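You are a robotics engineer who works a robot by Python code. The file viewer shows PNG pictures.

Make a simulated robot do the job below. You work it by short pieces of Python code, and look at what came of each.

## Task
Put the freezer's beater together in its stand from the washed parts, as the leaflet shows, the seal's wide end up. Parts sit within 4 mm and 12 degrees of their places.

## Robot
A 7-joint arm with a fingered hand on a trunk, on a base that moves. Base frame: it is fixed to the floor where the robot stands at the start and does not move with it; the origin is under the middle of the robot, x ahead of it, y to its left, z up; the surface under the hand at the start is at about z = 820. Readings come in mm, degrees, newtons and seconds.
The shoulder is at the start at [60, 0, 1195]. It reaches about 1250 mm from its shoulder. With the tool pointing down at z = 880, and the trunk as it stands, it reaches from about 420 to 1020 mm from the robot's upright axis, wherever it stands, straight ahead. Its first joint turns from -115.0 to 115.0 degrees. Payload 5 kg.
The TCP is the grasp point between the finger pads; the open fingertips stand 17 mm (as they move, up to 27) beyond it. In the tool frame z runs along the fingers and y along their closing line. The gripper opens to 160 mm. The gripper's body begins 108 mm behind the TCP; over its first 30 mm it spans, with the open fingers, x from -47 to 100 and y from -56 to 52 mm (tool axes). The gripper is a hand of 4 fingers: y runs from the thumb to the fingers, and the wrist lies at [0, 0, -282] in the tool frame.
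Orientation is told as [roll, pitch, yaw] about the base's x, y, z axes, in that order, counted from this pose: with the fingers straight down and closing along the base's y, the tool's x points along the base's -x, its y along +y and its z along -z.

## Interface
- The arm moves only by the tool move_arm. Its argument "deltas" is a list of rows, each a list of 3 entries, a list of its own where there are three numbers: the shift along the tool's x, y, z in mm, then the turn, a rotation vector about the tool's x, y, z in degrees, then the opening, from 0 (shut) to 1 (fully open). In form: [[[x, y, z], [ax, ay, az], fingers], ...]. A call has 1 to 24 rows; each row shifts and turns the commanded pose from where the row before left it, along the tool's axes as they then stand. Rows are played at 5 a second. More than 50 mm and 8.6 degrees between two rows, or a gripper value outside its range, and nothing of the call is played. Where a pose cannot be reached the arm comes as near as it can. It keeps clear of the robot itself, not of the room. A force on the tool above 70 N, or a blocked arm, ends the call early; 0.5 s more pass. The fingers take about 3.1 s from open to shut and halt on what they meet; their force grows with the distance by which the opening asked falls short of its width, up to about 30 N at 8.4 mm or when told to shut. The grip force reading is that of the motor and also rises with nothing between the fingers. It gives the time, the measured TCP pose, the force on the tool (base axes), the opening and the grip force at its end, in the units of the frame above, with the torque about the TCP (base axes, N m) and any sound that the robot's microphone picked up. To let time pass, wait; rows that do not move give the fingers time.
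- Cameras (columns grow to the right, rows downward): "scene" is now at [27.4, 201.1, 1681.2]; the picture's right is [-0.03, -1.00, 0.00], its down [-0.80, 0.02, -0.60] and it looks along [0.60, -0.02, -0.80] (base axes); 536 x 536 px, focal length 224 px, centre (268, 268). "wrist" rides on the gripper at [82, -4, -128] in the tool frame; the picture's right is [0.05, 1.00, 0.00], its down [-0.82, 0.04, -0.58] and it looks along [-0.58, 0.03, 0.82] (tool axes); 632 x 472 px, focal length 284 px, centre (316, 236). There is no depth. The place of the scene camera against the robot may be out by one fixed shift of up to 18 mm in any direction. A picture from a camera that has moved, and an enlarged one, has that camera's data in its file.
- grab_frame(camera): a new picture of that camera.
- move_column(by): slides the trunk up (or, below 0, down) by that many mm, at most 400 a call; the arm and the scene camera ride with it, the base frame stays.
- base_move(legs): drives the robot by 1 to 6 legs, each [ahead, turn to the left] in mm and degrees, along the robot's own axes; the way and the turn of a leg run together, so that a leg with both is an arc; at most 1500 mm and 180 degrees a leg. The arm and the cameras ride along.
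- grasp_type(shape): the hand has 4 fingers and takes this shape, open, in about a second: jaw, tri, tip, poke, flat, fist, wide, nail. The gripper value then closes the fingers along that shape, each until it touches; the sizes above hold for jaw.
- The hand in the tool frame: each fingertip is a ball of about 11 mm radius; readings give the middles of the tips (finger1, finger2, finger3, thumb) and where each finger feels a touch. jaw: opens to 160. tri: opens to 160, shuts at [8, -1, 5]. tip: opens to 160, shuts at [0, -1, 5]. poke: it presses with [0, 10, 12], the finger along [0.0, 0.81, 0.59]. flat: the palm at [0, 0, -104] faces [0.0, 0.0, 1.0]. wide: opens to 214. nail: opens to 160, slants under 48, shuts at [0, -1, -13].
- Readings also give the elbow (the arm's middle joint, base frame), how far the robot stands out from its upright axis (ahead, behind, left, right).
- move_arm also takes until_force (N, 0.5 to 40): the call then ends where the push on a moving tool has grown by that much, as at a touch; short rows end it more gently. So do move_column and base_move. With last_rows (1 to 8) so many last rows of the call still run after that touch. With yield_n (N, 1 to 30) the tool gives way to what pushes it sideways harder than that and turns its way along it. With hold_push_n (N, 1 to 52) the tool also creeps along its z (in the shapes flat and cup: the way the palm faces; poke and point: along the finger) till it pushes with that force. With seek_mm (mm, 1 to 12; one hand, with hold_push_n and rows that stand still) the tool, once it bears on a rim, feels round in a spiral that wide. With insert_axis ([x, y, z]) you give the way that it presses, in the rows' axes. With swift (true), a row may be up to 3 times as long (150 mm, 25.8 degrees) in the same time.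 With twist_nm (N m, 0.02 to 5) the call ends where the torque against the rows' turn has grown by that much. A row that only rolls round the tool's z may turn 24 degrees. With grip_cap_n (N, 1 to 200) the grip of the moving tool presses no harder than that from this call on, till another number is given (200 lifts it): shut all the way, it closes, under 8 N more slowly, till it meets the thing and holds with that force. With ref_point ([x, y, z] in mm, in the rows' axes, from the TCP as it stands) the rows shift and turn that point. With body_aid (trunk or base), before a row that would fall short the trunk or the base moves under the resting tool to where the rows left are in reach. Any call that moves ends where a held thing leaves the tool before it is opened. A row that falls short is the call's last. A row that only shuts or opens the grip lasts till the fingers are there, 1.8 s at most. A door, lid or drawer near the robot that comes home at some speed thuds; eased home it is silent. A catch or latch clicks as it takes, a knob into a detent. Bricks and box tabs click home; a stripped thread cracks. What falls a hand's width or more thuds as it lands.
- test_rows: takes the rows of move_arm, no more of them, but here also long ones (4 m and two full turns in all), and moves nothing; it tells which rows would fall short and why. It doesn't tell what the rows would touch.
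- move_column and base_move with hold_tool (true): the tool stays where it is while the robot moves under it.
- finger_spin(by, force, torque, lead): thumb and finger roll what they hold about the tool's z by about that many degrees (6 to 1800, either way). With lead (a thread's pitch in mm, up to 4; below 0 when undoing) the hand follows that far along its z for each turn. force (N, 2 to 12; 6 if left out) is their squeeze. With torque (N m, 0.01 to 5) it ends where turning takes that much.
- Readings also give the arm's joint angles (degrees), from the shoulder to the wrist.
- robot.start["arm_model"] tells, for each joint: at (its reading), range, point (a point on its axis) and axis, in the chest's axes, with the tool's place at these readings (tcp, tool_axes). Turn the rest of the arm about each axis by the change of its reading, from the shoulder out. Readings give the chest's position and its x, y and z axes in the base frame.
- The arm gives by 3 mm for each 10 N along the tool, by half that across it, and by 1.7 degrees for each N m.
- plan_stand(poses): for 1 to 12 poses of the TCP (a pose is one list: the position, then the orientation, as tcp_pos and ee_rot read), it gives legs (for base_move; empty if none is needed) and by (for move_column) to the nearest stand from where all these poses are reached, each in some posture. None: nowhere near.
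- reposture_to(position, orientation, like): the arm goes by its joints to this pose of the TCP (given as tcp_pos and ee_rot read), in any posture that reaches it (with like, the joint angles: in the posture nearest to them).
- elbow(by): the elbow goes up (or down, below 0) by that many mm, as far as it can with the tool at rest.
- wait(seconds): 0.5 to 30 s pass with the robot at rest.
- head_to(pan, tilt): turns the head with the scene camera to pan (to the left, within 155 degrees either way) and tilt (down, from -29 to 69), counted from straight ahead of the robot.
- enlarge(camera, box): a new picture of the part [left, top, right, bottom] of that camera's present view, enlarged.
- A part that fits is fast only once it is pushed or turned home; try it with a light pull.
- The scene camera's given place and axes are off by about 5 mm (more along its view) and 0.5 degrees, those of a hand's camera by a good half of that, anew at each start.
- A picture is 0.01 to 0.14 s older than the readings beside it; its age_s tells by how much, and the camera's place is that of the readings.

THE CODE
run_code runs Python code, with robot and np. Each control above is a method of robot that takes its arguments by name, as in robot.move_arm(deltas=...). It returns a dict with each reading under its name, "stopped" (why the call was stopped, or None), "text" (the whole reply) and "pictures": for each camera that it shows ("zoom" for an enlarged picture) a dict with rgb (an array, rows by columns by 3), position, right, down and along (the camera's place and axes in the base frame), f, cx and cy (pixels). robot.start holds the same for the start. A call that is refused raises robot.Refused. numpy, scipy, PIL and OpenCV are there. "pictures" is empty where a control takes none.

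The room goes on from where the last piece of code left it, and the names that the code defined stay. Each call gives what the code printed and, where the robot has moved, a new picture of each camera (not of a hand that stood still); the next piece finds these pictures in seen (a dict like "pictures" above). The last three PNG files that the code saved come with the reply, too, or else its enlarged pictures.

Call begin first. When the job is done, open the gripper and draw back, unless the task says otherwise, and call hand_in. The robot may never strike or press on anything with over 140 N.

Request:
begin()

```text
The code runs in /workdir/runs/start0.
t: 0.0
tcp_pos: [545.5, 356.9, 1122.6]
ee_rot: [0.0, -0.1, 0.0]
contact_force: [0.3, 0.0, -0.2]
ft_torque: [-0.04, -0.01, 0.01]
finger_gap: 159.9
grip_force: 0.0
shape: jaw
fingertips: [[30.6, 90.2, 6.8], [0.8, 90.2, 6.2], [-30.2, 89.7, 6.6], [0.3, -92.1, 3.6]]
joint angles: [-15.3, 21.6, 25.9, 107.5, -11.5, 53.4, -43.5]
elbow: [270.4, 78.0, 1644.7]
trunk travel left (down, up): [-550.0, 440.0]
robot x, y, heading: [1.1, -1.2, -0.0]
stands out: [613.0, 310.0, 459.0, 350.0]
chest position: [-0.0, 0.6, 1193.8]
chest axes: [[1.0, 0.0, -0.0001], [0.0, 1.0, -0.0002], [0.0001, 0.0002, 1.0]]
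head pan, tilt: [-1.6, 52.8]
at 0 s; pictures: scene, wrist
```

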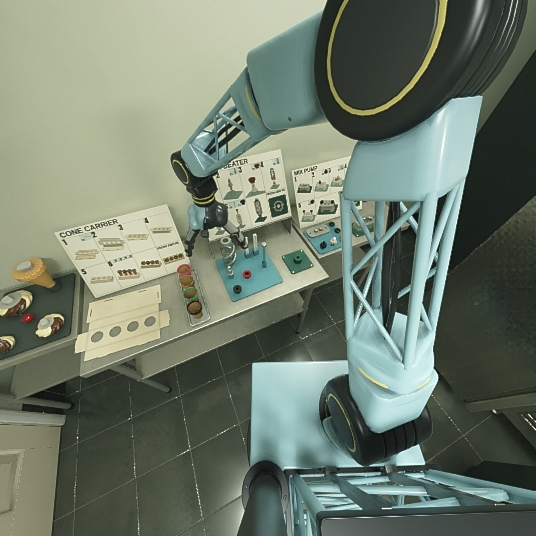

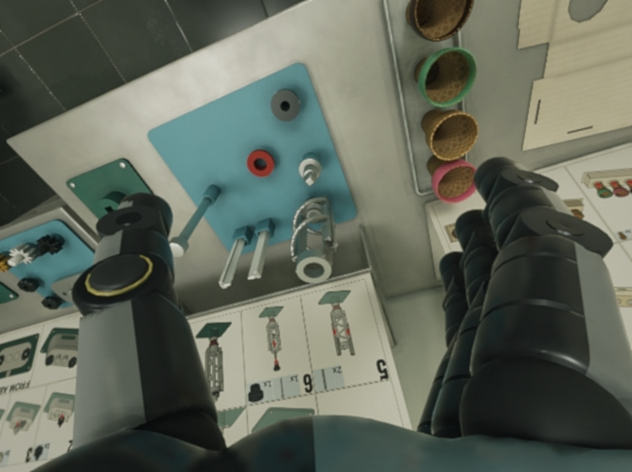

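```python
print(robot.start.keys())
print(robot.start['arm_model'])
from PIL import Image
a=robot.enlarge(camera='scene',box=[200,140,300,240])
b=robot.enlarge(camera='scene',box=[205,220,320,335])
for k,v in a['pictures']['zoom'].items():
    if k!='rgb': print(k,v)
print(a['pictures']['zoom']['rgb'].shape)
```

```text
dict_keys(['stopped', 'text', 't', 'tcp_pos', 'ee_rot', 'contact_force', 'ft_torque', 'finger_gap', 'grip_force', 'shape', 'fingertips', 'joint angles', 'elbow', 'trunk travel left (down, up)', 'robot x, y, heading', 'stands out', 'chest position', 'chest axes', 'head pan, tilt', 'pictures', 'arm_model'])
{'at': [-15.28, 21.62, 25.87, 107.5, -11.55, 53.43, -43.52], 'range': [[-112.0, 112.0], [-18.0, 155.0], [-147.0, 147.0], [2.0, 147.0], [-164.0, 164.0], [-115.0, 115.0], [-172.0, 172.0]], 'point': [[59.9, -0.2, -99.9], [59.9, -0.2, 0.1], [113.2, 14.3, 139.3], [267.2, 75.9, 449.8], [372.4, 174.1, 396.0], [545.7, 356.6, 209.4], [545.7, 356.7, 139.4]], 'axis': [[0.0001, 0.0002, -1.0], [-0.2635, 0.9647, 0.0002], [0.3554, 0.0969, 0.9297], [-0.6284, 0.7611, 0.1609], [0.553, 0.5825, -0.5957], [-0.7252, 0.6886, 0.0001], [0.0, 0.0002, -1.0]], 'slides': [False, False, False, False, False, False, False], 'tcp': [545.7, 356.7, -72.4], 'tool_axes': [[-1.0, 0.0, 0.0], [0.0, 1.0, 0.0002], [0.0, 0.0002, -1.0]]}
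position [  27.4  201.1 1681.2]
right [-2.820e-02 -9.996e-01  2.000e-04]
down [-0.7962  0.0224 -0.6046]
along [ 0.6044 -0.0172 -0.7965]
f 1198.4
cx 364.5
cy 686.1
age_s 0.035
(536, 536, 3)
at 0 s; pictures: 002_zoom.png, 003_zoom.png
```

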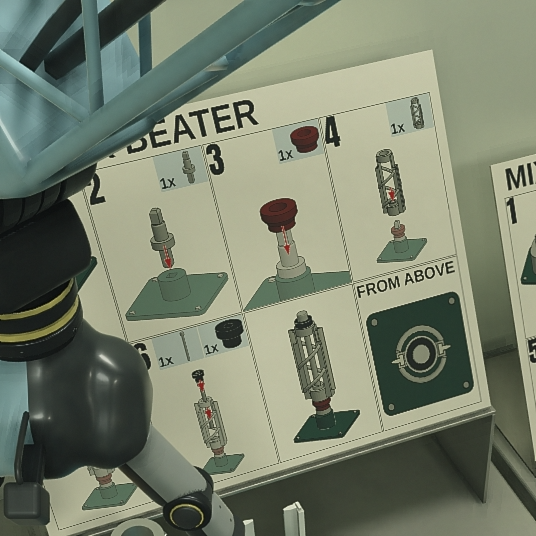

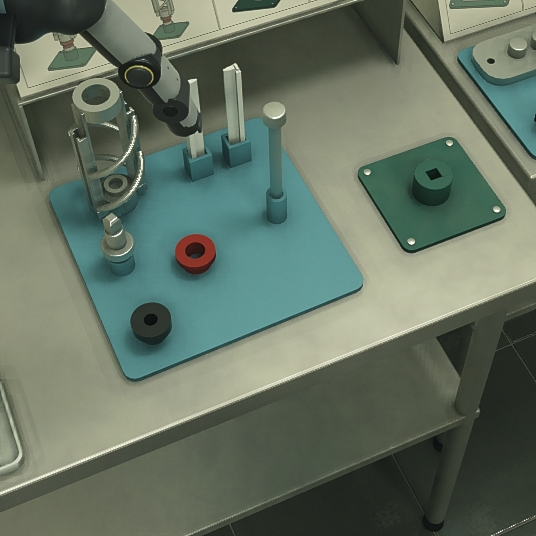

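```python
import numpy as np, cv2, time
from scipy.spatial.transform import Rotation as Rot
from PIL import Image
np.set_printoptions(precision=2,suppress=True,linewidth=150)
R0=np.diag([-1.,1,-1])
def Rof(rpy): return Rot.from_euler('xyz',rpy,degrees=True).as_matrix()@R0
def rpyof(R): return Rot.from_matrix(R@R0.T).as_euler('xyz',degrees=True)
S={'last':robot.start}
def upd(r):
    if 'tcp_pos' in r: S['last']=r
    return r
def ray(p,u,v):
    d=np.array(p['along'])+np.array(p['right'])*(u-p['cx'])/p['f']+np.array(p['down'])*(v-p['cy'])/p['f']
    return np.array(p['position'],float),d/np.linalg.norm(d)
def onz(p,u,v,z):
    o,d=ray(p,u,v); return o+d*(z-o[2])/d[2]
def proj(p,X):
    X=np.array(X,float)-np.array(p['position']); z=X@np.array(p['along'])
    return np.stack([p['cx']+p['f']*(X@np.array(p['right']))/z,p['cy']+p['f']*(X@np.array(p['down']))/z],-1)
def tri(rays):
    A=np.zeros((3,3));b=np.zeros(3)
    for o,d in rays:
        M=np.eye(3)-np.outer(d,d);A+=M;b+=M@o
    X=np.linalg.solve(A,b)
    return X,[float(np.linalg.norm(np.cross(X-o,d))) for o,d in rays]
Z=b['pictures']['zoom']
for n,(u,v) in dict(stand=(432,195),mat1=(130,378),mat2=(362,285),mat3=(50,195),cap=(151,325),seal=(196,258),shaft=(121,265),cage=(115,205),b1=(199,170),b2=(237,157),pin=(277,215),e1=(0,497),e2=(536,280)).items():
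    print(n,onz(Z,u,v,822))
w=robot.enlarge(camera='wrist',box=[170,260,410,440])
Image.fromarray(w['pictures']['zoom']['rgb'][::-1,::-1]).save('a.png')
w=robot.enlarge(camera='wrist',box=[130,50,390,300])
Image.fromarray(w['pictures']['zoom']['rgb'][::-1,::-1]).save('b.png')
```

```text
stand [713.35  35.2  822.  ]
mat1 [503.46 339.81 822.  ]
mat2 [601.25 116.95 822.  ]
mat3 [724.68 438.9  822.  ]
cap [560.68 323.42 822.  ]
seal [638.67 282.3  822.  ]
shaft [632.16 357.39 822.  ]
cage [709.26 369.2  822.  ]
b1 [754.84 282.36 822.  ]
b2 [772.18 241.53 822.  ]
pin [691.24 199.51 822.  ]
e1 [390.41 444.26 822.  ]
e2 [602.36 -56.42 822.  ]
at 0 s; pictures: a.png, b.png
```

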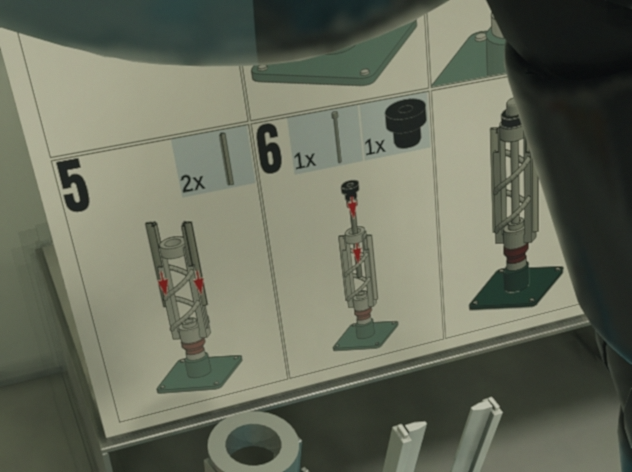

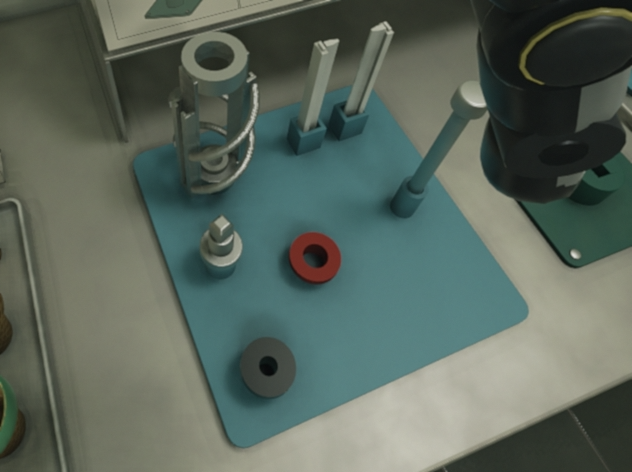

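```python
def pose():
    r=S['last']; return np.array(r['tcp_pos'],float),Rof(r['ee_rot'])
S['g']=1.0
def mkrows(p0,Ra,p1,Rb,g0,g1,step=40,astep=7.5,nmin=1):
    rv=Rot.from_matrix(Ra.T@Rb).as_rotvec(degrees=True)
    n=int(max(nmin,np.ceil(np.linalg.norm(p1-p0)/step),np.ceil(np.linalg.norm(rv)/astep)))
    rows=[];R=Ra.copy()
    for i in range(n):
        d=R.T@((p1-p0)/n)
        rows.append([[float(x) for x in d],[float(x) for x in rv/n],float(g0+(g1-g0)*(i+1)/n)])
        R=R@Rot.from_rotvec(rv/n,degrees=True).as_matrix()
    return rows
def brief(r):
    print('t',r['t'],'p',r['tcp_pos'],'rot',r['ee_rot'],'F',r['contact_force'],'T',r['ft_torque'],'gap',r['finger_gap'],'gf',r['grip_force'],'stop',r['stopped'])
def go(p=None,rpy=None,g=None,step=40,astep=7.5,quiet=False,nmin=1,**kw):
    p0,Ra=pose()
    p1=p0 if p is None else np.array(p,float)
    Rb=Ra if rpy is None else (Rof(rpy) if np.ndim(rpy)==1 else rpy)
    g1=S['g'] if g is None else g
    rows=mkrows(p0,Ra,p1,Rb,g1,g1,step,astep,nmin)
    S['g']=g1
    for i in range(0,len(rows),24):
        r=upd(robot.move_arm(deltas=rows[i:i+24],**kw))
        if r['stopped']: break
    if not quiet: brief(r)
    return r
def test(p,rpy):
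    p0,Ra=pose()
    Rb=Rof(rpy) if np.ndim(rpy)==1 else rpy
    rows=mkrows(p0,Ra,np.array(p,float),Rb,S['g'],S['g'],step=100,astep=20)
    print(robot.test_rows(deltas=rows[:24])['text'])
def zoom(cam,box,name=None,flip=False):
    z=robot.enlarge(camera=cam,box=[int(x) for x in box])['pictures']['zoom']
    if name: Image.fromarray(z['rgb'][::-1,::-1] if flip else z['rgb']).save(name)
    return z
r=go([520,-150,1150],[0,0,23])
print(r['text'])
```

```text
t 3.1 p [519.5, -149.4, 1148.7] rot [0.2, 0.1, 23.3] F [0.1, 0.5, 0.0] T [-0.01, 0.0, 0.02] gap 159.9 gf 0.0 stop None
t: 3.1
tcp_pos: [519.5, -149.4, 1148.7]
ee_rot: [0.2, 0.1, 23.3]
contact_force: [0.1, 0.5, 0.0]
ft_torque: [-0.01, 0.0, 0.02]
finger_gap: 159.9
grip_force: 0.0
shape: jaw
fingertips: [[29.7, 90.1, 6.0], [0.0, 89.3, 6.3], [-29.8, 89.2, 6.4], [0.3, -92.1, 3.6]]
joint angles: [27.6, 6.5, 10.1, 122.4, -1.3, 51.4, -130.0]
elbow: [151.4, -39.6, 1686.1]
joints allow a turn about the tool's z of: [300.0, -40.0]
trunk travel left (down, up): [-550.0, 440.0]
robot x, y, heading: [1.1, -1.2, -0.0]
stands out: [584.0, 310.0, 350.0, 350.0]
chest position: [-0.1, 0.9, 1193.8]
chest axes: [[1.0, 0.0001, 0.0], [-0.0001, 1.0, -0.0005], [0.0, 0.0005, 1.0]]
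head pan, tilt: [-1.6, 52.8]
at 3 s; pictures: scene, wrist
```

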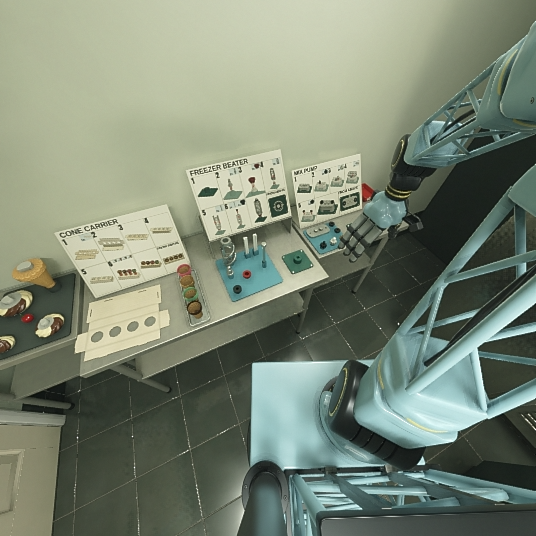

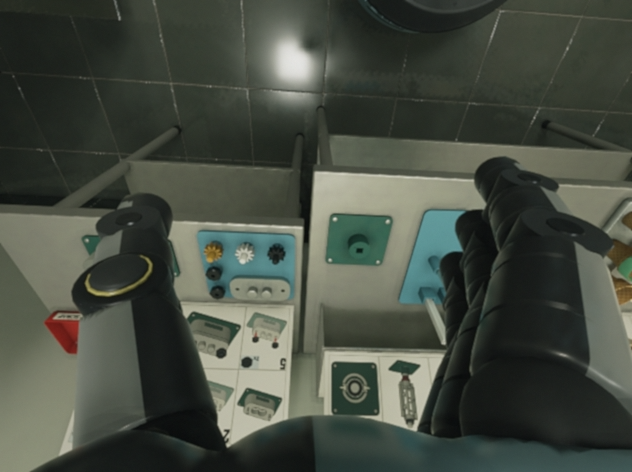

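```python
z1=zoom('scene',[182,146,294,246],'a.png')
z2=zoom('scene',[185,165,250,245],'b.png')
z3=zoom('scene',[210,225,290,305],'c.png')
```

```text
at 3 s; pictures: a.png, b.png, c.png
```

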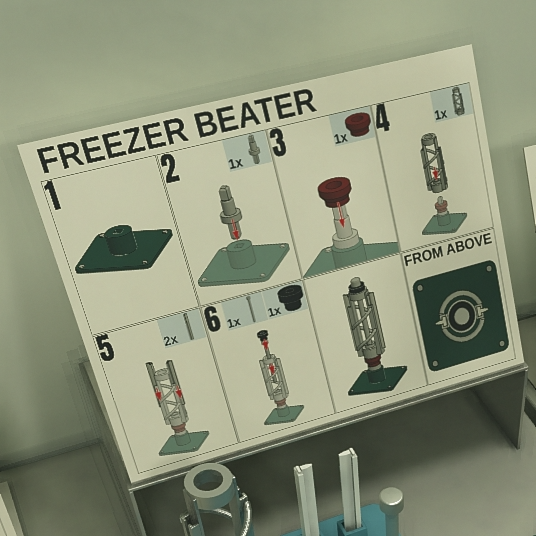

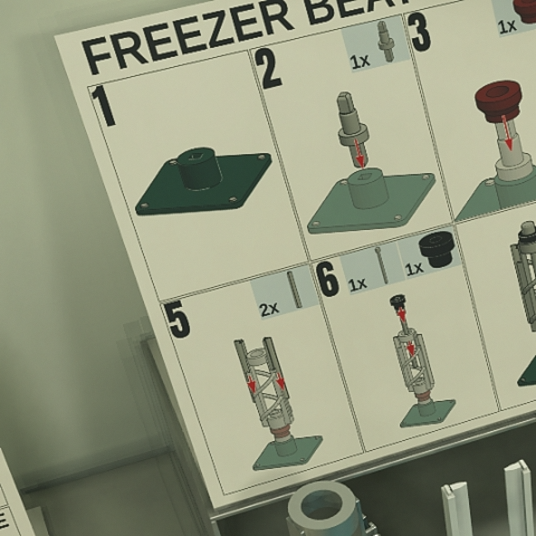

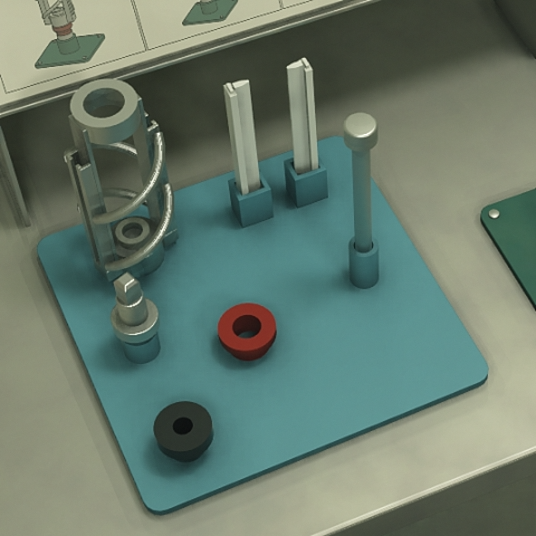

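```python
r=go([640,250,1150],[0,-25,23])
print(r['text'])
```

```text
t 5.9 p [644.5, 249.5, 1148.2] rot [0.0, -24.6, 22.4] F [-1.2, -0.1, 0.9] T [0.03, 0.01, 0.01] gap 159.9 gf 0.0 stop None
t: 5.9
tcp_pos: [644.5, 249.5, 1148.2]
ee_rot: [0.0, -24.6, 22.4]
contact_force: [-1.2, -0.1, 0.9]
ft_torque: [0.03, 0.01, 0.01]
finger_gap: 159.9
grip_force: 0.0
shape: jaw
fingertips: [[29.7, 90.1, 6.0], [0.0, 89.3, 6.3], [-29.8, 89.2, 6.4], [0.3, -92.1, 3.6]]
joint angles: [-4.7, 12.3, 21.0, 119.6, -12.4, 24.7, -78.0]
elbow: [205.6, 25.1, 1679.7]
joints allow a turn about the tool's z of: [320.0, -140.0]
trunk travel left (down, up): [-550.0, 440.0]
robot x, y, heading: [1.1, -1.2, -0.0]
stands out: [701.0, 310.0, 362.0, 350.0]
chest position: [-0.1, 0.1, 1193.8]
chest axes: [[1.0, -0.0001, 0.0], [0.0001, 1.0, 0.0003], [0.0, -0.0003, 1.0]]
head pan, tilt: [-1.6, 52.8]
at 6 s; pictures: scene, wrist
```

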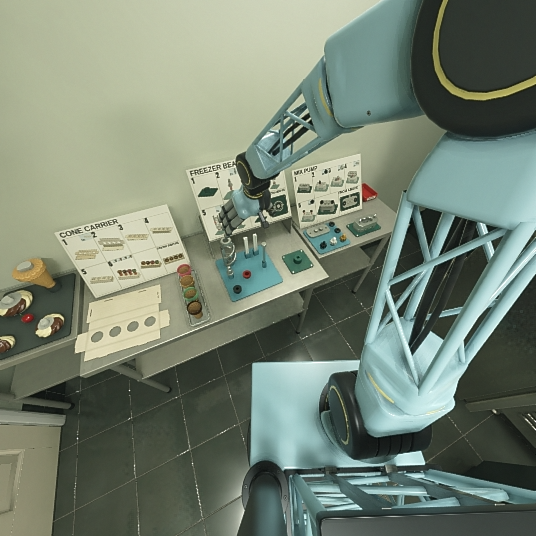

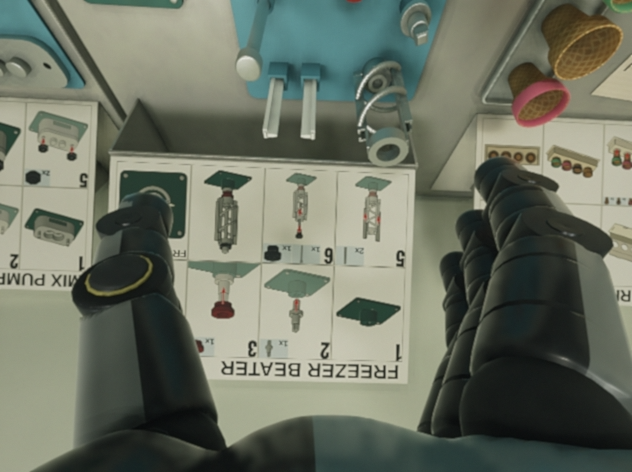

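```python
W1=seen['wrist']
z1=zoom('wrist',[180,165,315,266],'a.png',True)
z2=zoom('wrist',[280,168,415,269],'b.png',True)
z3=zoom('wrist',[190,258,335,366],'c.png',True)
```

```text
at 6 s; pictures: a.png, b.png, c.png
```

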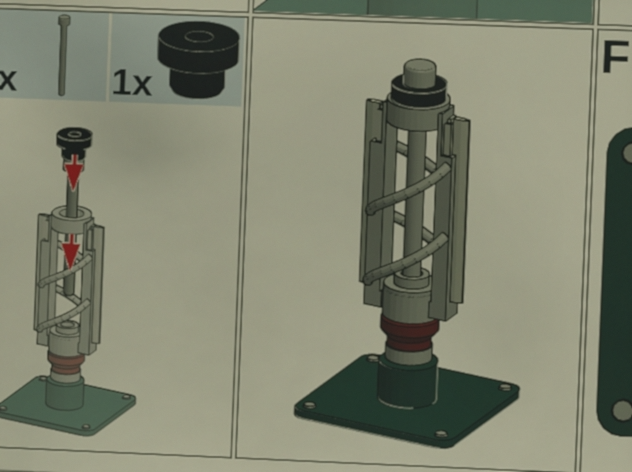

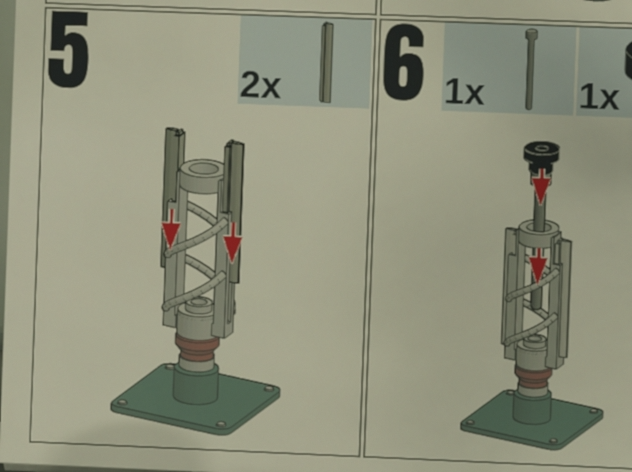

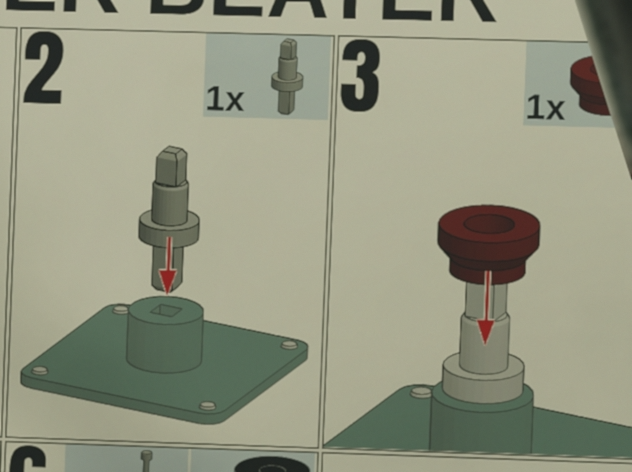

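```python
r=go([740,170,1120],[0,-25,23])
W2=r['pictures']['wrist']
```

```text
t 7.2 p [738.0, 171.2, 1121.3] rot [-0.4, -25.2, 23.4] F [0.4, 1.2, 0.2] T [-0.01, -0.06, 0.02] gap 159.9 gf 0.1 stop None
Traceback (most recent call last):
  File "code7", line 2, in <module>
    W2=r['pictures']['wrist']
       ~~~~~~~~~~~~~^^^^^^^^^
KeyError: 'wrist'
at 7 s; pictures: scene, wrist
```

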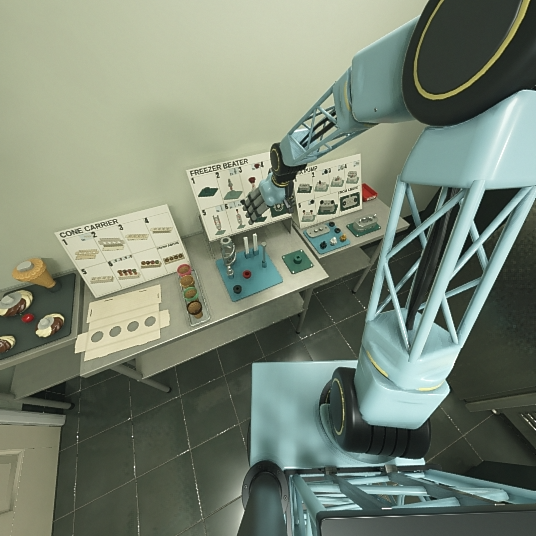

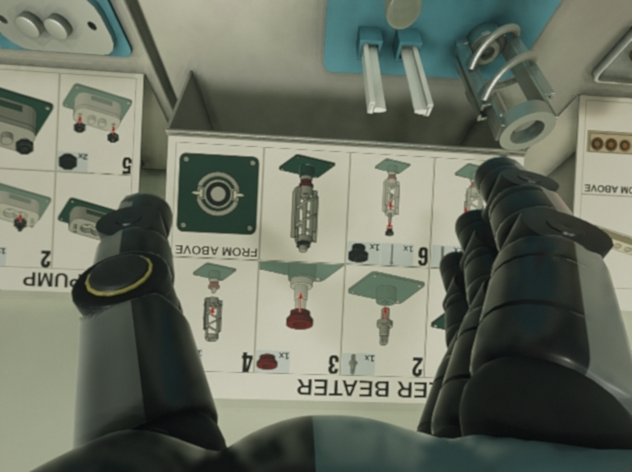

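```python
W2=seen['wrist']
z1=zoom('wrist',[160,148,280,238],'a.png',True)
z2=zoom('wrist',[150,258,290,363],'b.png',True)
z3=zoom('wrist',[270,150,420,262],'c.png',True)
```

```text
at 7 s; pictures: a.png, b.png, c.png
```

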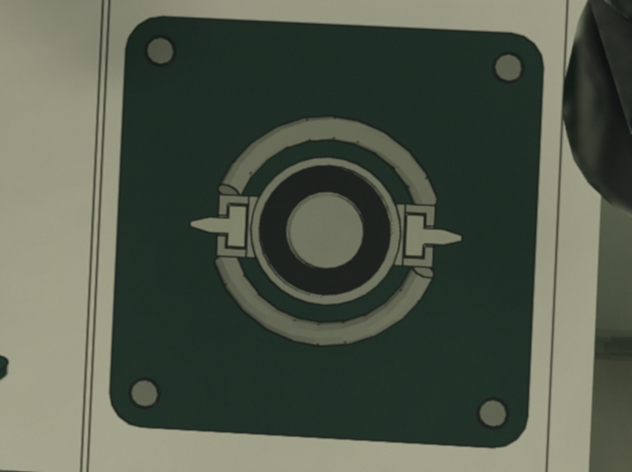

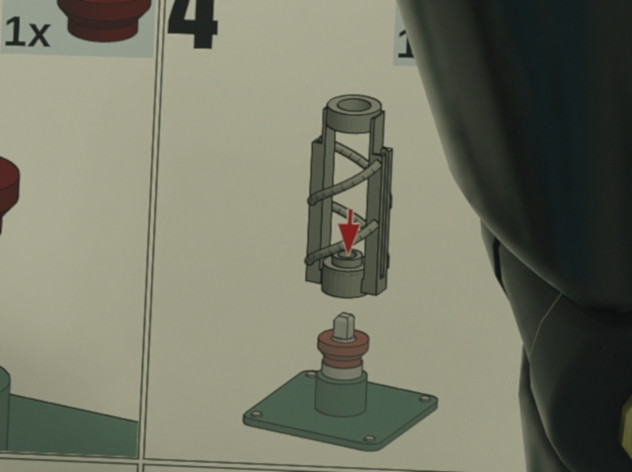

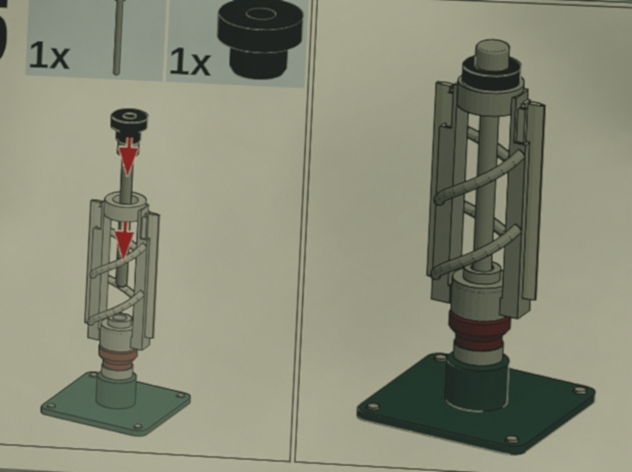

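```python
z1=zoom('wrist',[330,15,470,120],'a.png',True)
z2=zoom('wrist',[410,15,590,150],'b.png',True)
```

```text
at 7 s; pictures: a.png, b.png
```

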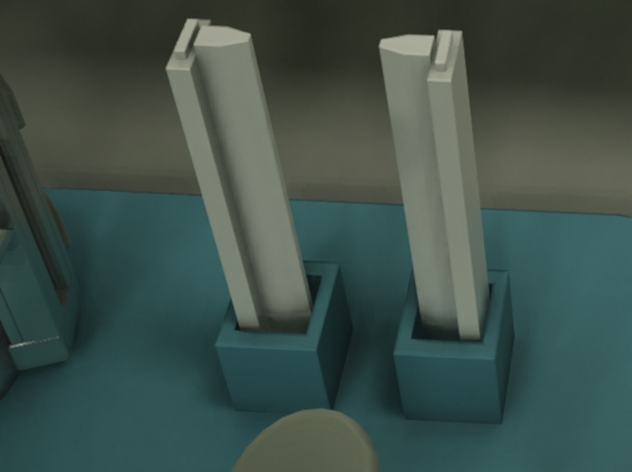

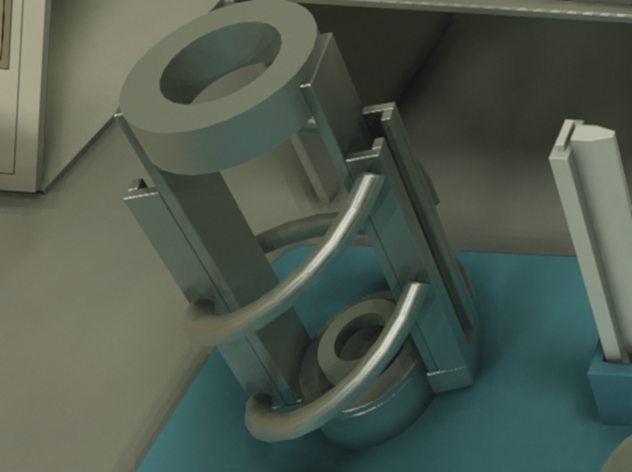

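```python
TH=23.0
def T(u,v,z):
    c,s=np.cos(np.radians(TH)),np.sin(np.radians(TH)); return np.array([c*u-s*v,s*u+c*v,z])
def Ti(p):
    c,s=np.cos(np.radians(TH)),np.sin(np.radians(TH)); return np.array([c*p[0]+s*p[1],-s*p[0]+c*p[1],p[2]])
print(Ti([713,35,822]))
r=upd(robot.wait(seconds=1));brief(r)
go([700,35,1120],[0,0,23])
go([715,36,940],[0,0,23])
for i in range(2):
    r=upd(robot.wait(seconds=0.5));brief(r)
f=robot.grab_frame(camera='wrist');print(f['text'])
print({k:v for k,v in f['pictures']['wrist'].items() if k!='rgb'})
```

```text
[ 670.   -246.37  822.  ]
t 8.2 p [738.7, 171.8, 1121.7] rot [-0.3, -25.4, 23.3] F [0.3, -0.2, -0.3] T [-0.02, 0.03, 0.02] gap 159.9 gf 0.0 stop None
t 9.5 p [701.9, 34.2, 1120.5] rot [0.2, -0.2, 23.0] F [-0.2, -0.2, 0.4] T [0.0, 0.0, -0.01] gap 159.9 gf 0.0 stop None
t 11.0 p [712.1, 36.8, 939.3] rot [0.1, 0.1, 22.8] F [-1.6, 0.2, -0.3] T [0.02, -0.03, 0.0] gap 159.9 gf 0.1 stop None
t 11.5 p [712.6, 36.8, 939.3] rot [0.0, 0.0, 22.8] F [0.7, 0.0, 0.3] T [0.02, -0.01, -0.05] gap 159.9 gf 0.1 stop None
t 12.0 p [712.5, 36.9, 939.4] rot [0.0, 0.0, 22.8] F [-0.2, -0.2, 0.7] T [0.05, 0.03, 0.0] gap 159.9 gf 0.0 stop None
taken
{'position': array([ 641.5,    1.5, 1066.8]), 'right': array([-0.44,  0.9 ,  0.  ]), 'down': array([0.73, 0.36, 0.58]), 'along': array([ 0.52,  0.25, -0.82]), 'f': 284.4, 'cx': 316.0, 'cy': 236.0, 'age_s': 0.038}
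at 12 s; pictures: scene, wrist
```

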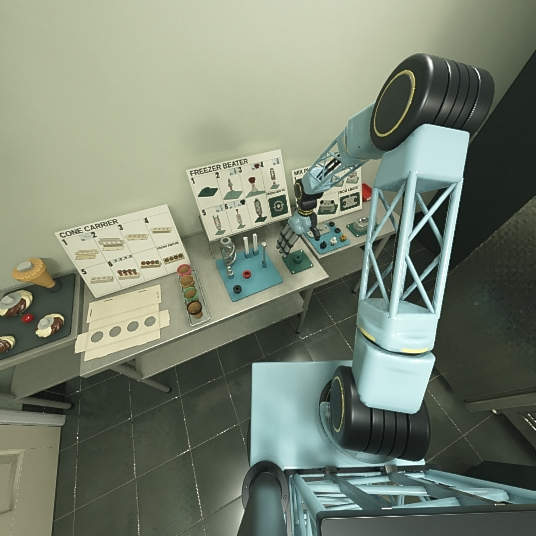

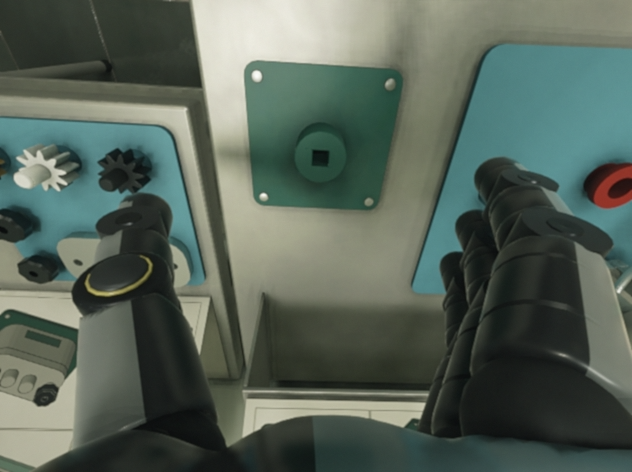

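```python
def settle(p,rpy=None,tol=0.5,n=3,**kw):
    p=np.array(p,float)
    Rb=pose()[1] if rpy is None else (Rof(rpy) if np.ndim(rpy)==1 else rpy)
    r=go(p,Rb,quiet=True,**kw)
    for i in range(n):
        if r['stopped']: break
        r=upd(robot.wait(seconds=0.5))
        p0,Ra=pose()
        if np.linalg.norm(p0-p)<tol and np.degrees(Rot.from_matrix(Ra.T@Rb).magnitude())<0.3: break
        r=go(p,Rb,quiet=True,**kw)
    brief(r);return r
def snap(box=None,cam='wrist'):
    if box is None: p=robot.grab_frame(camera=cam)['pictures'][cam]
    else: p=zoom(cam,box)
    p=dict(p);p['tp'],p['tR']=pose();p['cam']=cam
    return p
def snapat(X,half,cam='wrist'):
    f=snap(cam=cam);u,v=proj(f,X)
    H,W=f['rgb'].shape[:2];hh=half*H/W
    u=np.clip(u,half,W-half);v=np.clip(v,hh,H-hh)
    return snap([round(u-half),round(v-hh),round(u+half),round(v+hh)],cam)
def sheet(ps,name,cols=2,flip=False):
    ims=[(p['rgb'] if isinstance(p,dict) else p) for p in ps]
    if flip: ims=[i[::-1,::-1] for i in ims]
    h=max(i.shape[0] for i in ims);w=max(i.shape[1] for i in ims)
    rows=(len(ims)+cols-1)//cols
    o=np.zeros((rows*h,cols*w,3),np.uint8)
    for k,i in enumerate(ims): o[k//cols*h:k//cols*h+i.shape[0],k%cols*w:k%cols*w+i.shape[1]]=i
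    Image.fromarray(o).save(name)
ST=np.array([713,36,830.])
CAL=[snapat(ST,110)]
for p,rpy in [([715,36,970],[0,0,-20]),([715,36,980],[0,0,-67]),([715,36,1000],[0,0,65]),([660,15,960],[0,-20,23]),([730,45,960],[0,18,23]),([650,70,1060],[0,0,23]),([700,-20,1000],[0,0,23])]:
    go(p,rpy);upd(robot.wait(seconds=1));CAL.append(snapat(ST,110))
sheet(CAL[:4],'a.png');sheet(CAL[4:],'b.png')
```

```text
t 13.6 p [717.3, 35.0, 969.7] rot [0.0, 0.3, -19.9] F [-0.2, 0.5, -0.3] T [-0.03, 0.01, 0.01] gap 159.9 gf 0.1 stop None
t 16.5 p [712.3, 35.1, 981.7] rot [0.0, -0.2, -67.0] F [-1.6, 0.4, 0.0] T [0.01, -0.03, 0.0] gap 159.9 gf 0.2 stop None
t 21.6 p [714.4, 35.4, 999.0] rot [0.0, 0.2, 65.3] F [0.5, -0.7, 1.4] T [-0.02, 0.03, 0.01] gap 159.9 gf 0.0 stop None
t 24.5 p [662.6, 15.2, 960.7] rot [0.0, -19.9, 22.8] F [0.7, 0.0, -0.1] T [0.0, -0.01, 0.01] gap 159.9 gf 0.0 stop None
t 27.4 p [728.4, 45.6, 959.5] rot [-0.1, 18.0, 22.8] F [-0.2, -0.4, -0.2] T [0.01, 0.04, 0.0] gap 159.9 gf 0.0 stop None
t 29.8 p [651.6, 68.6, 1060.4] rot [0.2, 0.1, 23.1] F [-0.6, 0.4, 0.5] T [0.03, -0.02, 0.04] gap 159.9 gf 0.0 stop None
t 31.8 p [699.3, -18.7, 999.9] rot [0.1, 0.0, 23.1] F [0.7, 0.2, 0.0] T [-0.05, -0.09, 0.04] gap 159.9 gf 0.0 stop None
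at 33 s; pictures: scene, wrist, a.png, b.png
```

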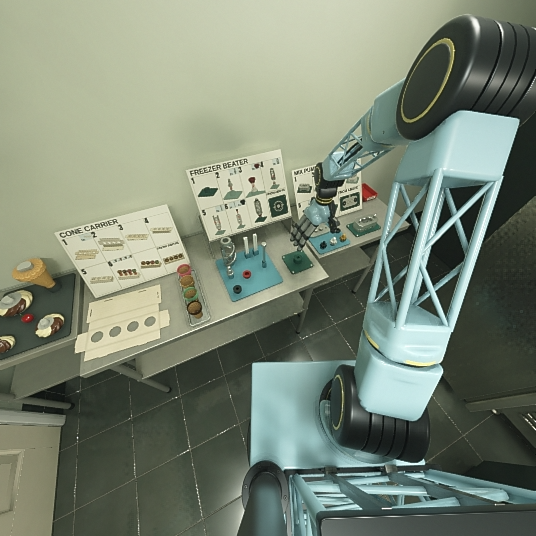

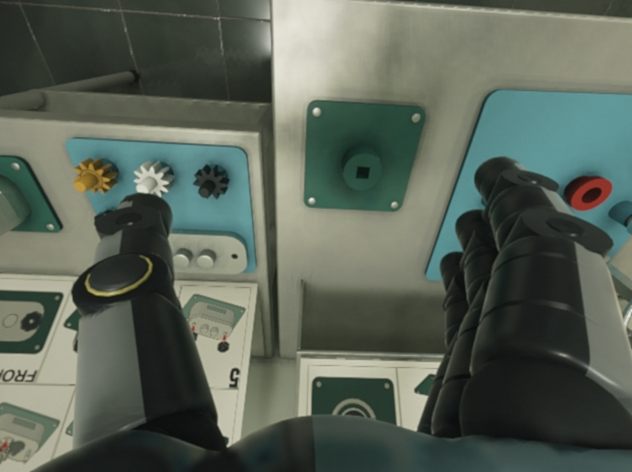

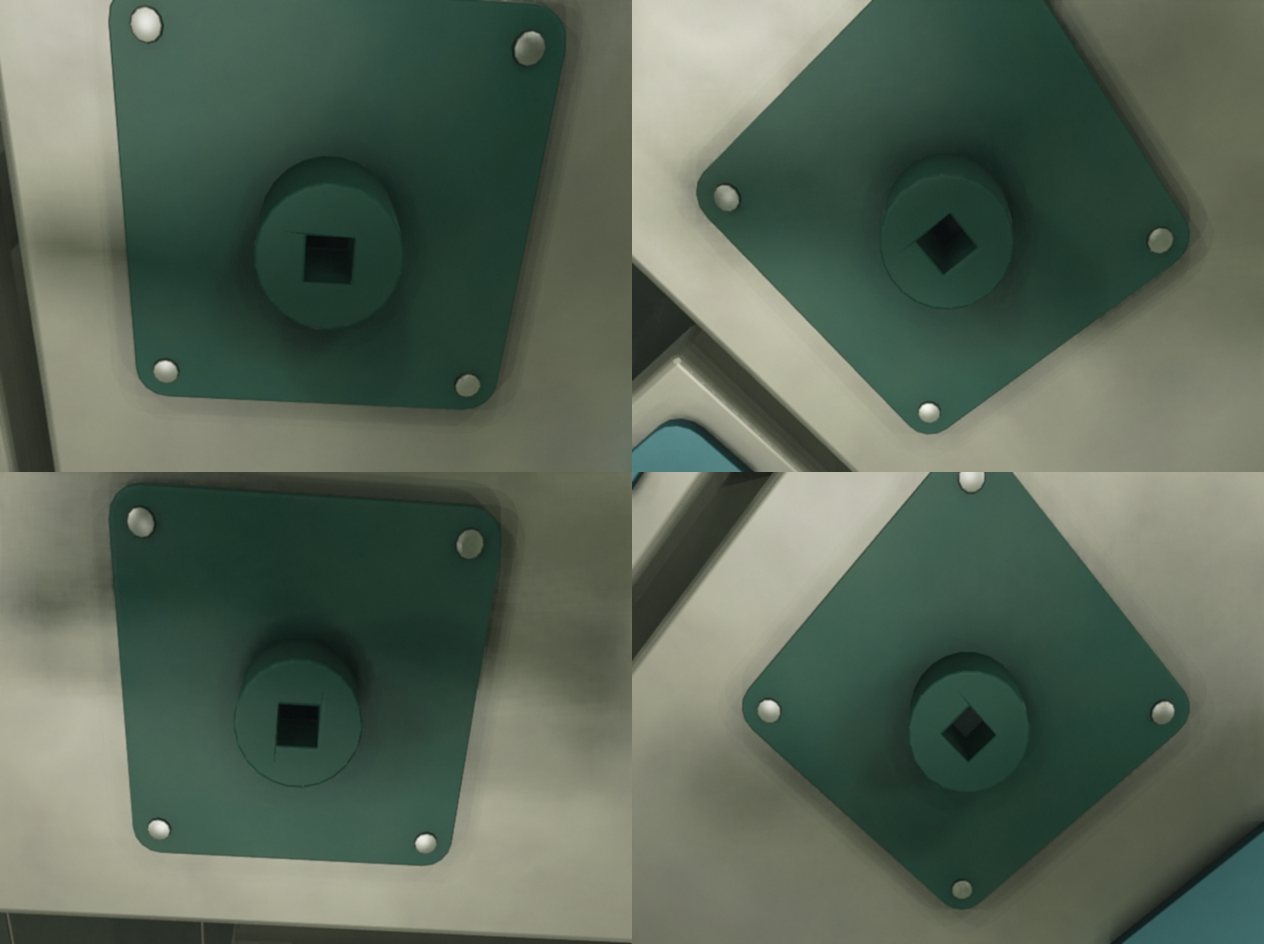

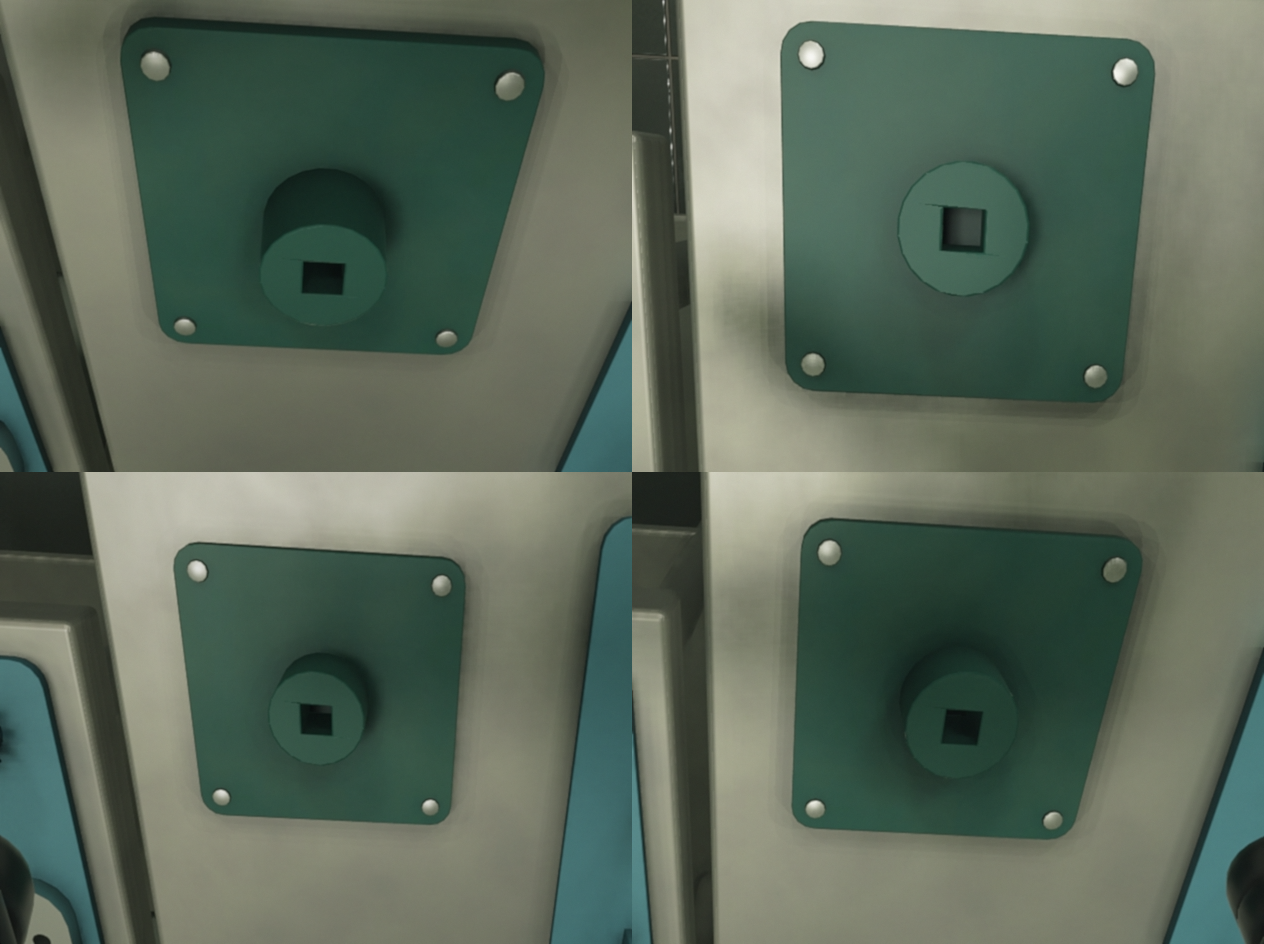

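```python
from scipy.optimize import least_squares
obs={0:[(147,24),(529,48),(166,371),(467,385),(305,233),(355,237),(303,281),(351,284)],
1:[(726,197),(1160,240),(929,412),(949,213),(916,242),(977,245),(944,274)],
2:[(141,522),(469,544),(159,829),(426,843),(279,703),(321,705),(277,746),(317,748)],
3:[(768,711),(1163,712),(962,889),(968,706),(941,734),(996,735),(968,761)],
4:[(155,66),(510,86),(185,327),(446,339),(302,261),(346,263),(303,292),(344,295)],
5:[(811,55),(1125,71),(813,364),(1095,376),(942,206),(987,209),(940,251),(984,253)],
6:[(197,571),(441,585),(221,797),(430,807),(300,703),(332,705),(302,734),(333,736)],
7:[(829,552),(1114,569),(815,809),(1052,820),(945,709),(983,711),(942,743),(978,745)]}
O=[]
for k,l in obs.items():
    ox,oy=(k%2)*632,((k%4)//2)*472
    ns=4 if len(l)==8 else 3
    for j,(u,v) in enumerate(l):
        u-=ox;v-=oy
        X=Ti(onz(CAL[k],u,v,827 if j<ns else 855))
        O.append([k,j<ns,u,v,X])
c=np.mean([o[4] for o in O if not o[1]],0);print(c)
for k in range(8):
    ck=np.mean([o[4] for o in O if not o[1] and o[0]==k],0);print(k,ck)
    for o in O:
        if o[0]==k: o.append((np.sign(o[4][0]-ck[0]),np.sign(o[4][1]-ck[1])))
def corr(p,x):
    q=dict(p);tR=p['tR']
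    D=tR@Rot.from_rotvec(x[3:6],degrees=True).as_matrix()@tR.T
    q['position']=np.array(p['position'])+tR@x[:3]
    for k in('right','down','along'): q[k]=D@np.array(p[k])
    return q
def res(x,raw=False):
    out=[]
    cu,cv_,zs,zh,a,h,th=x[6:13]
    Rz=Rot.from_euler('z',th,degrees=True).as_matrix()
    for k,s,u,v,X,sg in O:
        w=a if s else h
        P=T(cu,cv_,zs if s else zh)+Rz@np.array([sg[0]*w,sg[1]*w,0])
        out+=list(proj(corr(CAL[k],x),P)-[u,v])
    if raw: return np.array(out)
    return np.r_[np.array(out)/1.5,x[:3]/3,x[3:6]/0.4]
x0=np.r_[np.zeros(6),c[0],c[1],827,855,50,6.5,23]
s=least_squares(res,x0);print(s.x);rr=res(s.x,True).reshape(-1,2)
for k in range(8): print(k,rr[[o[0]==k for o in O]].mean(0),rr[[o[0]==k for o in O]].std(0))
print(np.sqrt(np.diag(np.linalg.inv(s.jac.T@s.jac))))
XC=s.x[:6]
for p in CAL: print(p['tR'].T@(p['position']-p['tp']),p['tR'].T@p['along'])
```

```text
[ 666.65 -242.17  855.  ]
0 [ 667.87 -242.03  855.  ]
1 [ 666.42 -242.83  855.  ]
2 [ 665.07 -243.83  855.  ]
3 [ 666.96 -239.79  855.  ]
4 [ 666.73 -242.76  855.  ]
5 [ 666.53 -240.63  855.  ]
6 [ 666.43 -241.61  855.  ]
7 [ 667.22 -243.85  855.  ]
[   5.56   -2.07   -6.48   -0.33   -0.19   -0.59  665.04 -241.37  827.16  854.3    51.05    6.69   23.36]
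0 [ 1.31 -2.33] [0.45 0.49]
1 [-0.26  1.49] [0.41 1.  ]
2 [-0.36 -0.07] [0.65 0.5 ]
3 [-1.76  0.  ] [0.54 0.46]
4 [3.1  0.98] [1.06 0.98]
5 [-3.9   0.95] [0.74 0.5 ]
6 [ 0.6  -0.24] [0.51 0.24]
7 [ 1.01 -0.54] [0.85 0.3 ]
[0.55 0.48 0.84 0.09 0.1  0.13 0.11 0.11 0.43 0.42 0.16 0.07 0.16]
[  79.17   -5.12 -127.4 ] [-0.58  0.03  0.82]
[  82.82   -3.08 -128.66] [-0.58  0.03  0.82]
[  81.66   -2.6  -127.49] [-0.57  0.03  0.82]
[  80.25   -5.36 -128.45] [-0.58  0.03  0.82]
[  82.27   -4.37 -128.05] [-0.58  0.03  0.82]
[  81.11   -2.64 -128.73] [-0.58  0.03  0.82]
[  81.17   -3.5  -129.13] [-0.57  0.03  0.82]
[  80.76   -6.32 -127.6 ] [-0.58  0.03  0.82]
at 33 s; pictures: none, as the robot has not moved
```

```python
def axes(p): return np.array([p['right'],p['down'],p['along']]).T
Mp=np.mean([p['tR'].T@(p['position']-p['tp']) for p in CAL],0)
MR=Rot.from_matrix([p['tR'].T@axes(p) for p in CAL]).mean().as_matrix()
print(Mp,MR)
for p in CAL: print(Rot.from_matrix(p['tR'].T@axes(p)@MR.T).as_rotvec(degrees=True))
def blend(p,wp,wr):
    q=dict(p)
    q['position']=(1-wp)*np.array(p['position'])+wp*(p['tp']+p['tR']@Mp)
    A=(1-wr)*axes(p)+wr*p['tR']@MR
    q['right'],q['down'],q['along']=A.T
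    return q
CAL0=CAL
for wp,wr in[(0,0),(1,1),(1,0),(0,1),(.5,.5)]:
    CAL=[blend(p,wp,wr) for p in CAL0]
    s=least_squares(res,x0);print(wp,wr,s.x,np.std(res(s.x,True)))
CAL=CAL0
print(S['last']['text'])
```

```text
[  81.15   -4.12 -128.19] [[ 0.05 -0.82 -0.58]
 [ 1.    0.04  0.03]
 [-0.   -0.58  0.82]]
[ 0.03 -0.08 -0.14]
[ 0.04 -0.07  0.08]
[-0.03  0.1  -0.06]
[ 0.02 -0.02  0.1 ]
[ 0.04  0.   -0.05]
[-0.12  0.    0.03]
[-0.    0.17  0.05]
[ 0.03 -0.11 -0.01]
0 0 [   5.56   -2.07   -6.48   -0.33   -0.19   -0.59  665.04 -241.37  827.16  854.3    51.05    6.69   23.36] 1.739991366246774
1 1 [   1.59   -1.38   -0.23   -0.26    0.26   -0.01  663.31 -242.11  829.72  856.49   49.37    6.44   22.78] 1.7187021722013673
1 0 [   2.9    -1.67   -0.01   -0.2    -0.04   -0.46  663.49 -241.94  829.85  856.35   49.43    6.46   23.22] 1.6663643481191326
0 1 [   4.21   -1.75   -6.71   -0.38    0.11   -0.14  664.86 -241.55  827.02  854.44   50.99    6.67   22.9 ] 1.6812940979008448
0.5 0.5 [   3.47   -1.7    -3.19   -0.29    0.04   -0.3   664.18 -241.75  828.46  855.41   50.17    6.56   23.07] 1.091346929794632
t: 32.8
tcp_pos: [699.4, -19.2, 999.5]
ee_rot: [0.0, 0.0, 23.1]
contact_force: [0.2, 0.0, -0.3]
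mean force: [-0.02, 0.03, 0.01]
ft_torque: [0.0, -0.02, 0.0]
finger_gap: 159.9
grip_force: 0.1
shape: jaw
fingertips: [[29.7, 90.1, 6.0], [0.0, 89.3, 6.3], [-29.8, 89.2, 6.4], [0.3, -92.1, 3.6]]
joint angles: [12.3, 32.4, 13.5, 106.4, -10.6, 42.2, -106.0]
elbow: [359.8, -54.2, 1596.4]
trunk travel left (down, up): [-550.0, 440.0]
robot x, y, heading: [1.1, -1.2, -0.0]
stands out: [758.0, 310.0, 350.0, 350.0]
chest position: [-0.0, 0.5, 1193.8]
chest axes: [[1.0, 0.0, -0.0001], [0.0, 1.0, 0.0], [0.0001, 0.0, 1.0]]
head pan, tilt: [-1.6, 52.8]
at 33 s; pictures: none, as the robot has not moved
```

```python
CAL=[blend(p,.5,.5) for p in CAL0]
s=least_squares(res,x0);XC=s.x[:6];STAND=s.x[6:];CAL=CAL0
def fix(p): return corr(blend(p,.5,.5),XC) if p['cam']=='wrist' else p
S['cp']=np.array([700,-19.5,999.8]);S['cR']=Rof([0,0,23.0])
def est():
    f=snap()
    R1=axes(f)@MR.T
    R=Rot.from_matrix([R1,f['tR']]).mean().as_matrix()
    p=.5*(f['tp']+f['position']-R@Mp)
    return p,R
def sync():
    upd(robot.wait(seconds=0.5));S['cp'],S['cR']=est()
def go(p=None,rpy=None,g=None,step=40,astep=7.5,quiet=False,nmin=1,tail=0,**kw):
    p0,Ra=S['cp'],S['cR']
    p1=p0 if p is None else np.array(p,float)
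    Rb=Ra if rpy is None else (Rof(rpy) if np.ndim(rpy)==1 else rpy)
    g1=S['g'] if g is None else g
    rows=mkrows(p0,Ra,p1,Rb,g1,g1,step,astep,nmin)+[[[0,0,0],[0,0,0],float(g1)]]*tail
    S['g']=g1
    for i in range(0,len(rows),24):
        r=upd(robot.move_arm(deltas=rows[i:i+24],**kw))
        if r['stopped']: break
    if r['stopped'] or any(k in kw for k in('hold_push_n','yield_n')):
        S['cp'],S['cR']=est()
    else: S['cp'],S['cR']=p1,Rb
    if not quiet: brief(r)
    return r
def brief(r):
    print('t',r['t'],'uvz',Ti(r['tcp_pos']),'cmd',Ti(S['cp']),'rot',r['ee_rot'],'F',Ti(r.get('mean force',r['contact_force'])),'T',r['ft_torque'],'gap',r['finger_gap'],'gf',r['grip_force'],'stop',r['stopped'],{k:v for k,v in r.items() if 'sound' in k or 'touch' in k})
def rel(du=0,dv=0,dz=0,**kw): return go(S['cp']+T(du,dv,dz),**kw)
ims=[]
for sh in['tri','tip']:
    r=upd(robot.grasp_type(shape=sh));S['g']=1.0;print(sh,r['fingertips'])
    for g in[.5,.3,.2,.1]:
        r=go(g=g,quiet=True,tail=3);print(g,r['finger_gap'],r['fingertips'])
        if g in(.3,.1): ims.append(snap())
sheet(ims,'a.png')
```

```text
tri [[29.7, 90.1, 6.0], [0.0, 89.3, 6.3], [-29.9, 122.9, -13.8], [0.3, -93.3, 4.0]]
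0.5 79.8 [[30.3, 50.3, 6.1], [-0.4, 49.4, 6.7], [-30.2, 116.7, -7.0], [0.2, -52.8, 3.7]]
0.3 48.1 [[29.8, 34.3, 5.7], [0.1, 35.3, 6.3], [-30.3, 120.3, -11.0], [-0.8, -36.0, 4.3]]
0.2 31.1 [[30.0, 25.6, 7.2], [-0.2, 26.4, 7.1], [-30.8, 124.1, -14.4], [0.0, -27.5, 3.9]]
0.1 15.8 [[29.6, 17.5, 5.6], [0.7, 18.3, 6.2], [-30.8, 124.1, -14.4], [-0.1, -20.8, 4.1]]
tip [[29.6, 114.0, -6.5], [-0.2, 88.9, 7.1], [-30.8, 124.1, -14.4], [0.0, -87.1, 5.6]]
0.5 79.0 [[29.9, 124.9, -15.2], [-0.4, 50.0, 5.9], [-30.3, 124.1, -14.2], [0.6, -51.8, 3.8]]
0.3 47.6 [[29.9, 124.6, -14.9], [-0.1, 35.6, 6.6], [-28.7, 122.3, -12.6], [0.5, -37.6, 4.2]]
0.2 30.8 [[29.9, 124.6, -14.9], [0.3, 26.1, 7.6], [-29.6, 125.7, -14.7], [0.1, -29.2, 4.7]]
0.1 15.8 [[29.9, 124.6, -14.9], [-0.2, 18.5, 6.1], [-30.1, 123.9, -15.1], [-0.3, -21.0, 3.6]]
at 51 s; pictures: scene, wrist, a.png
```

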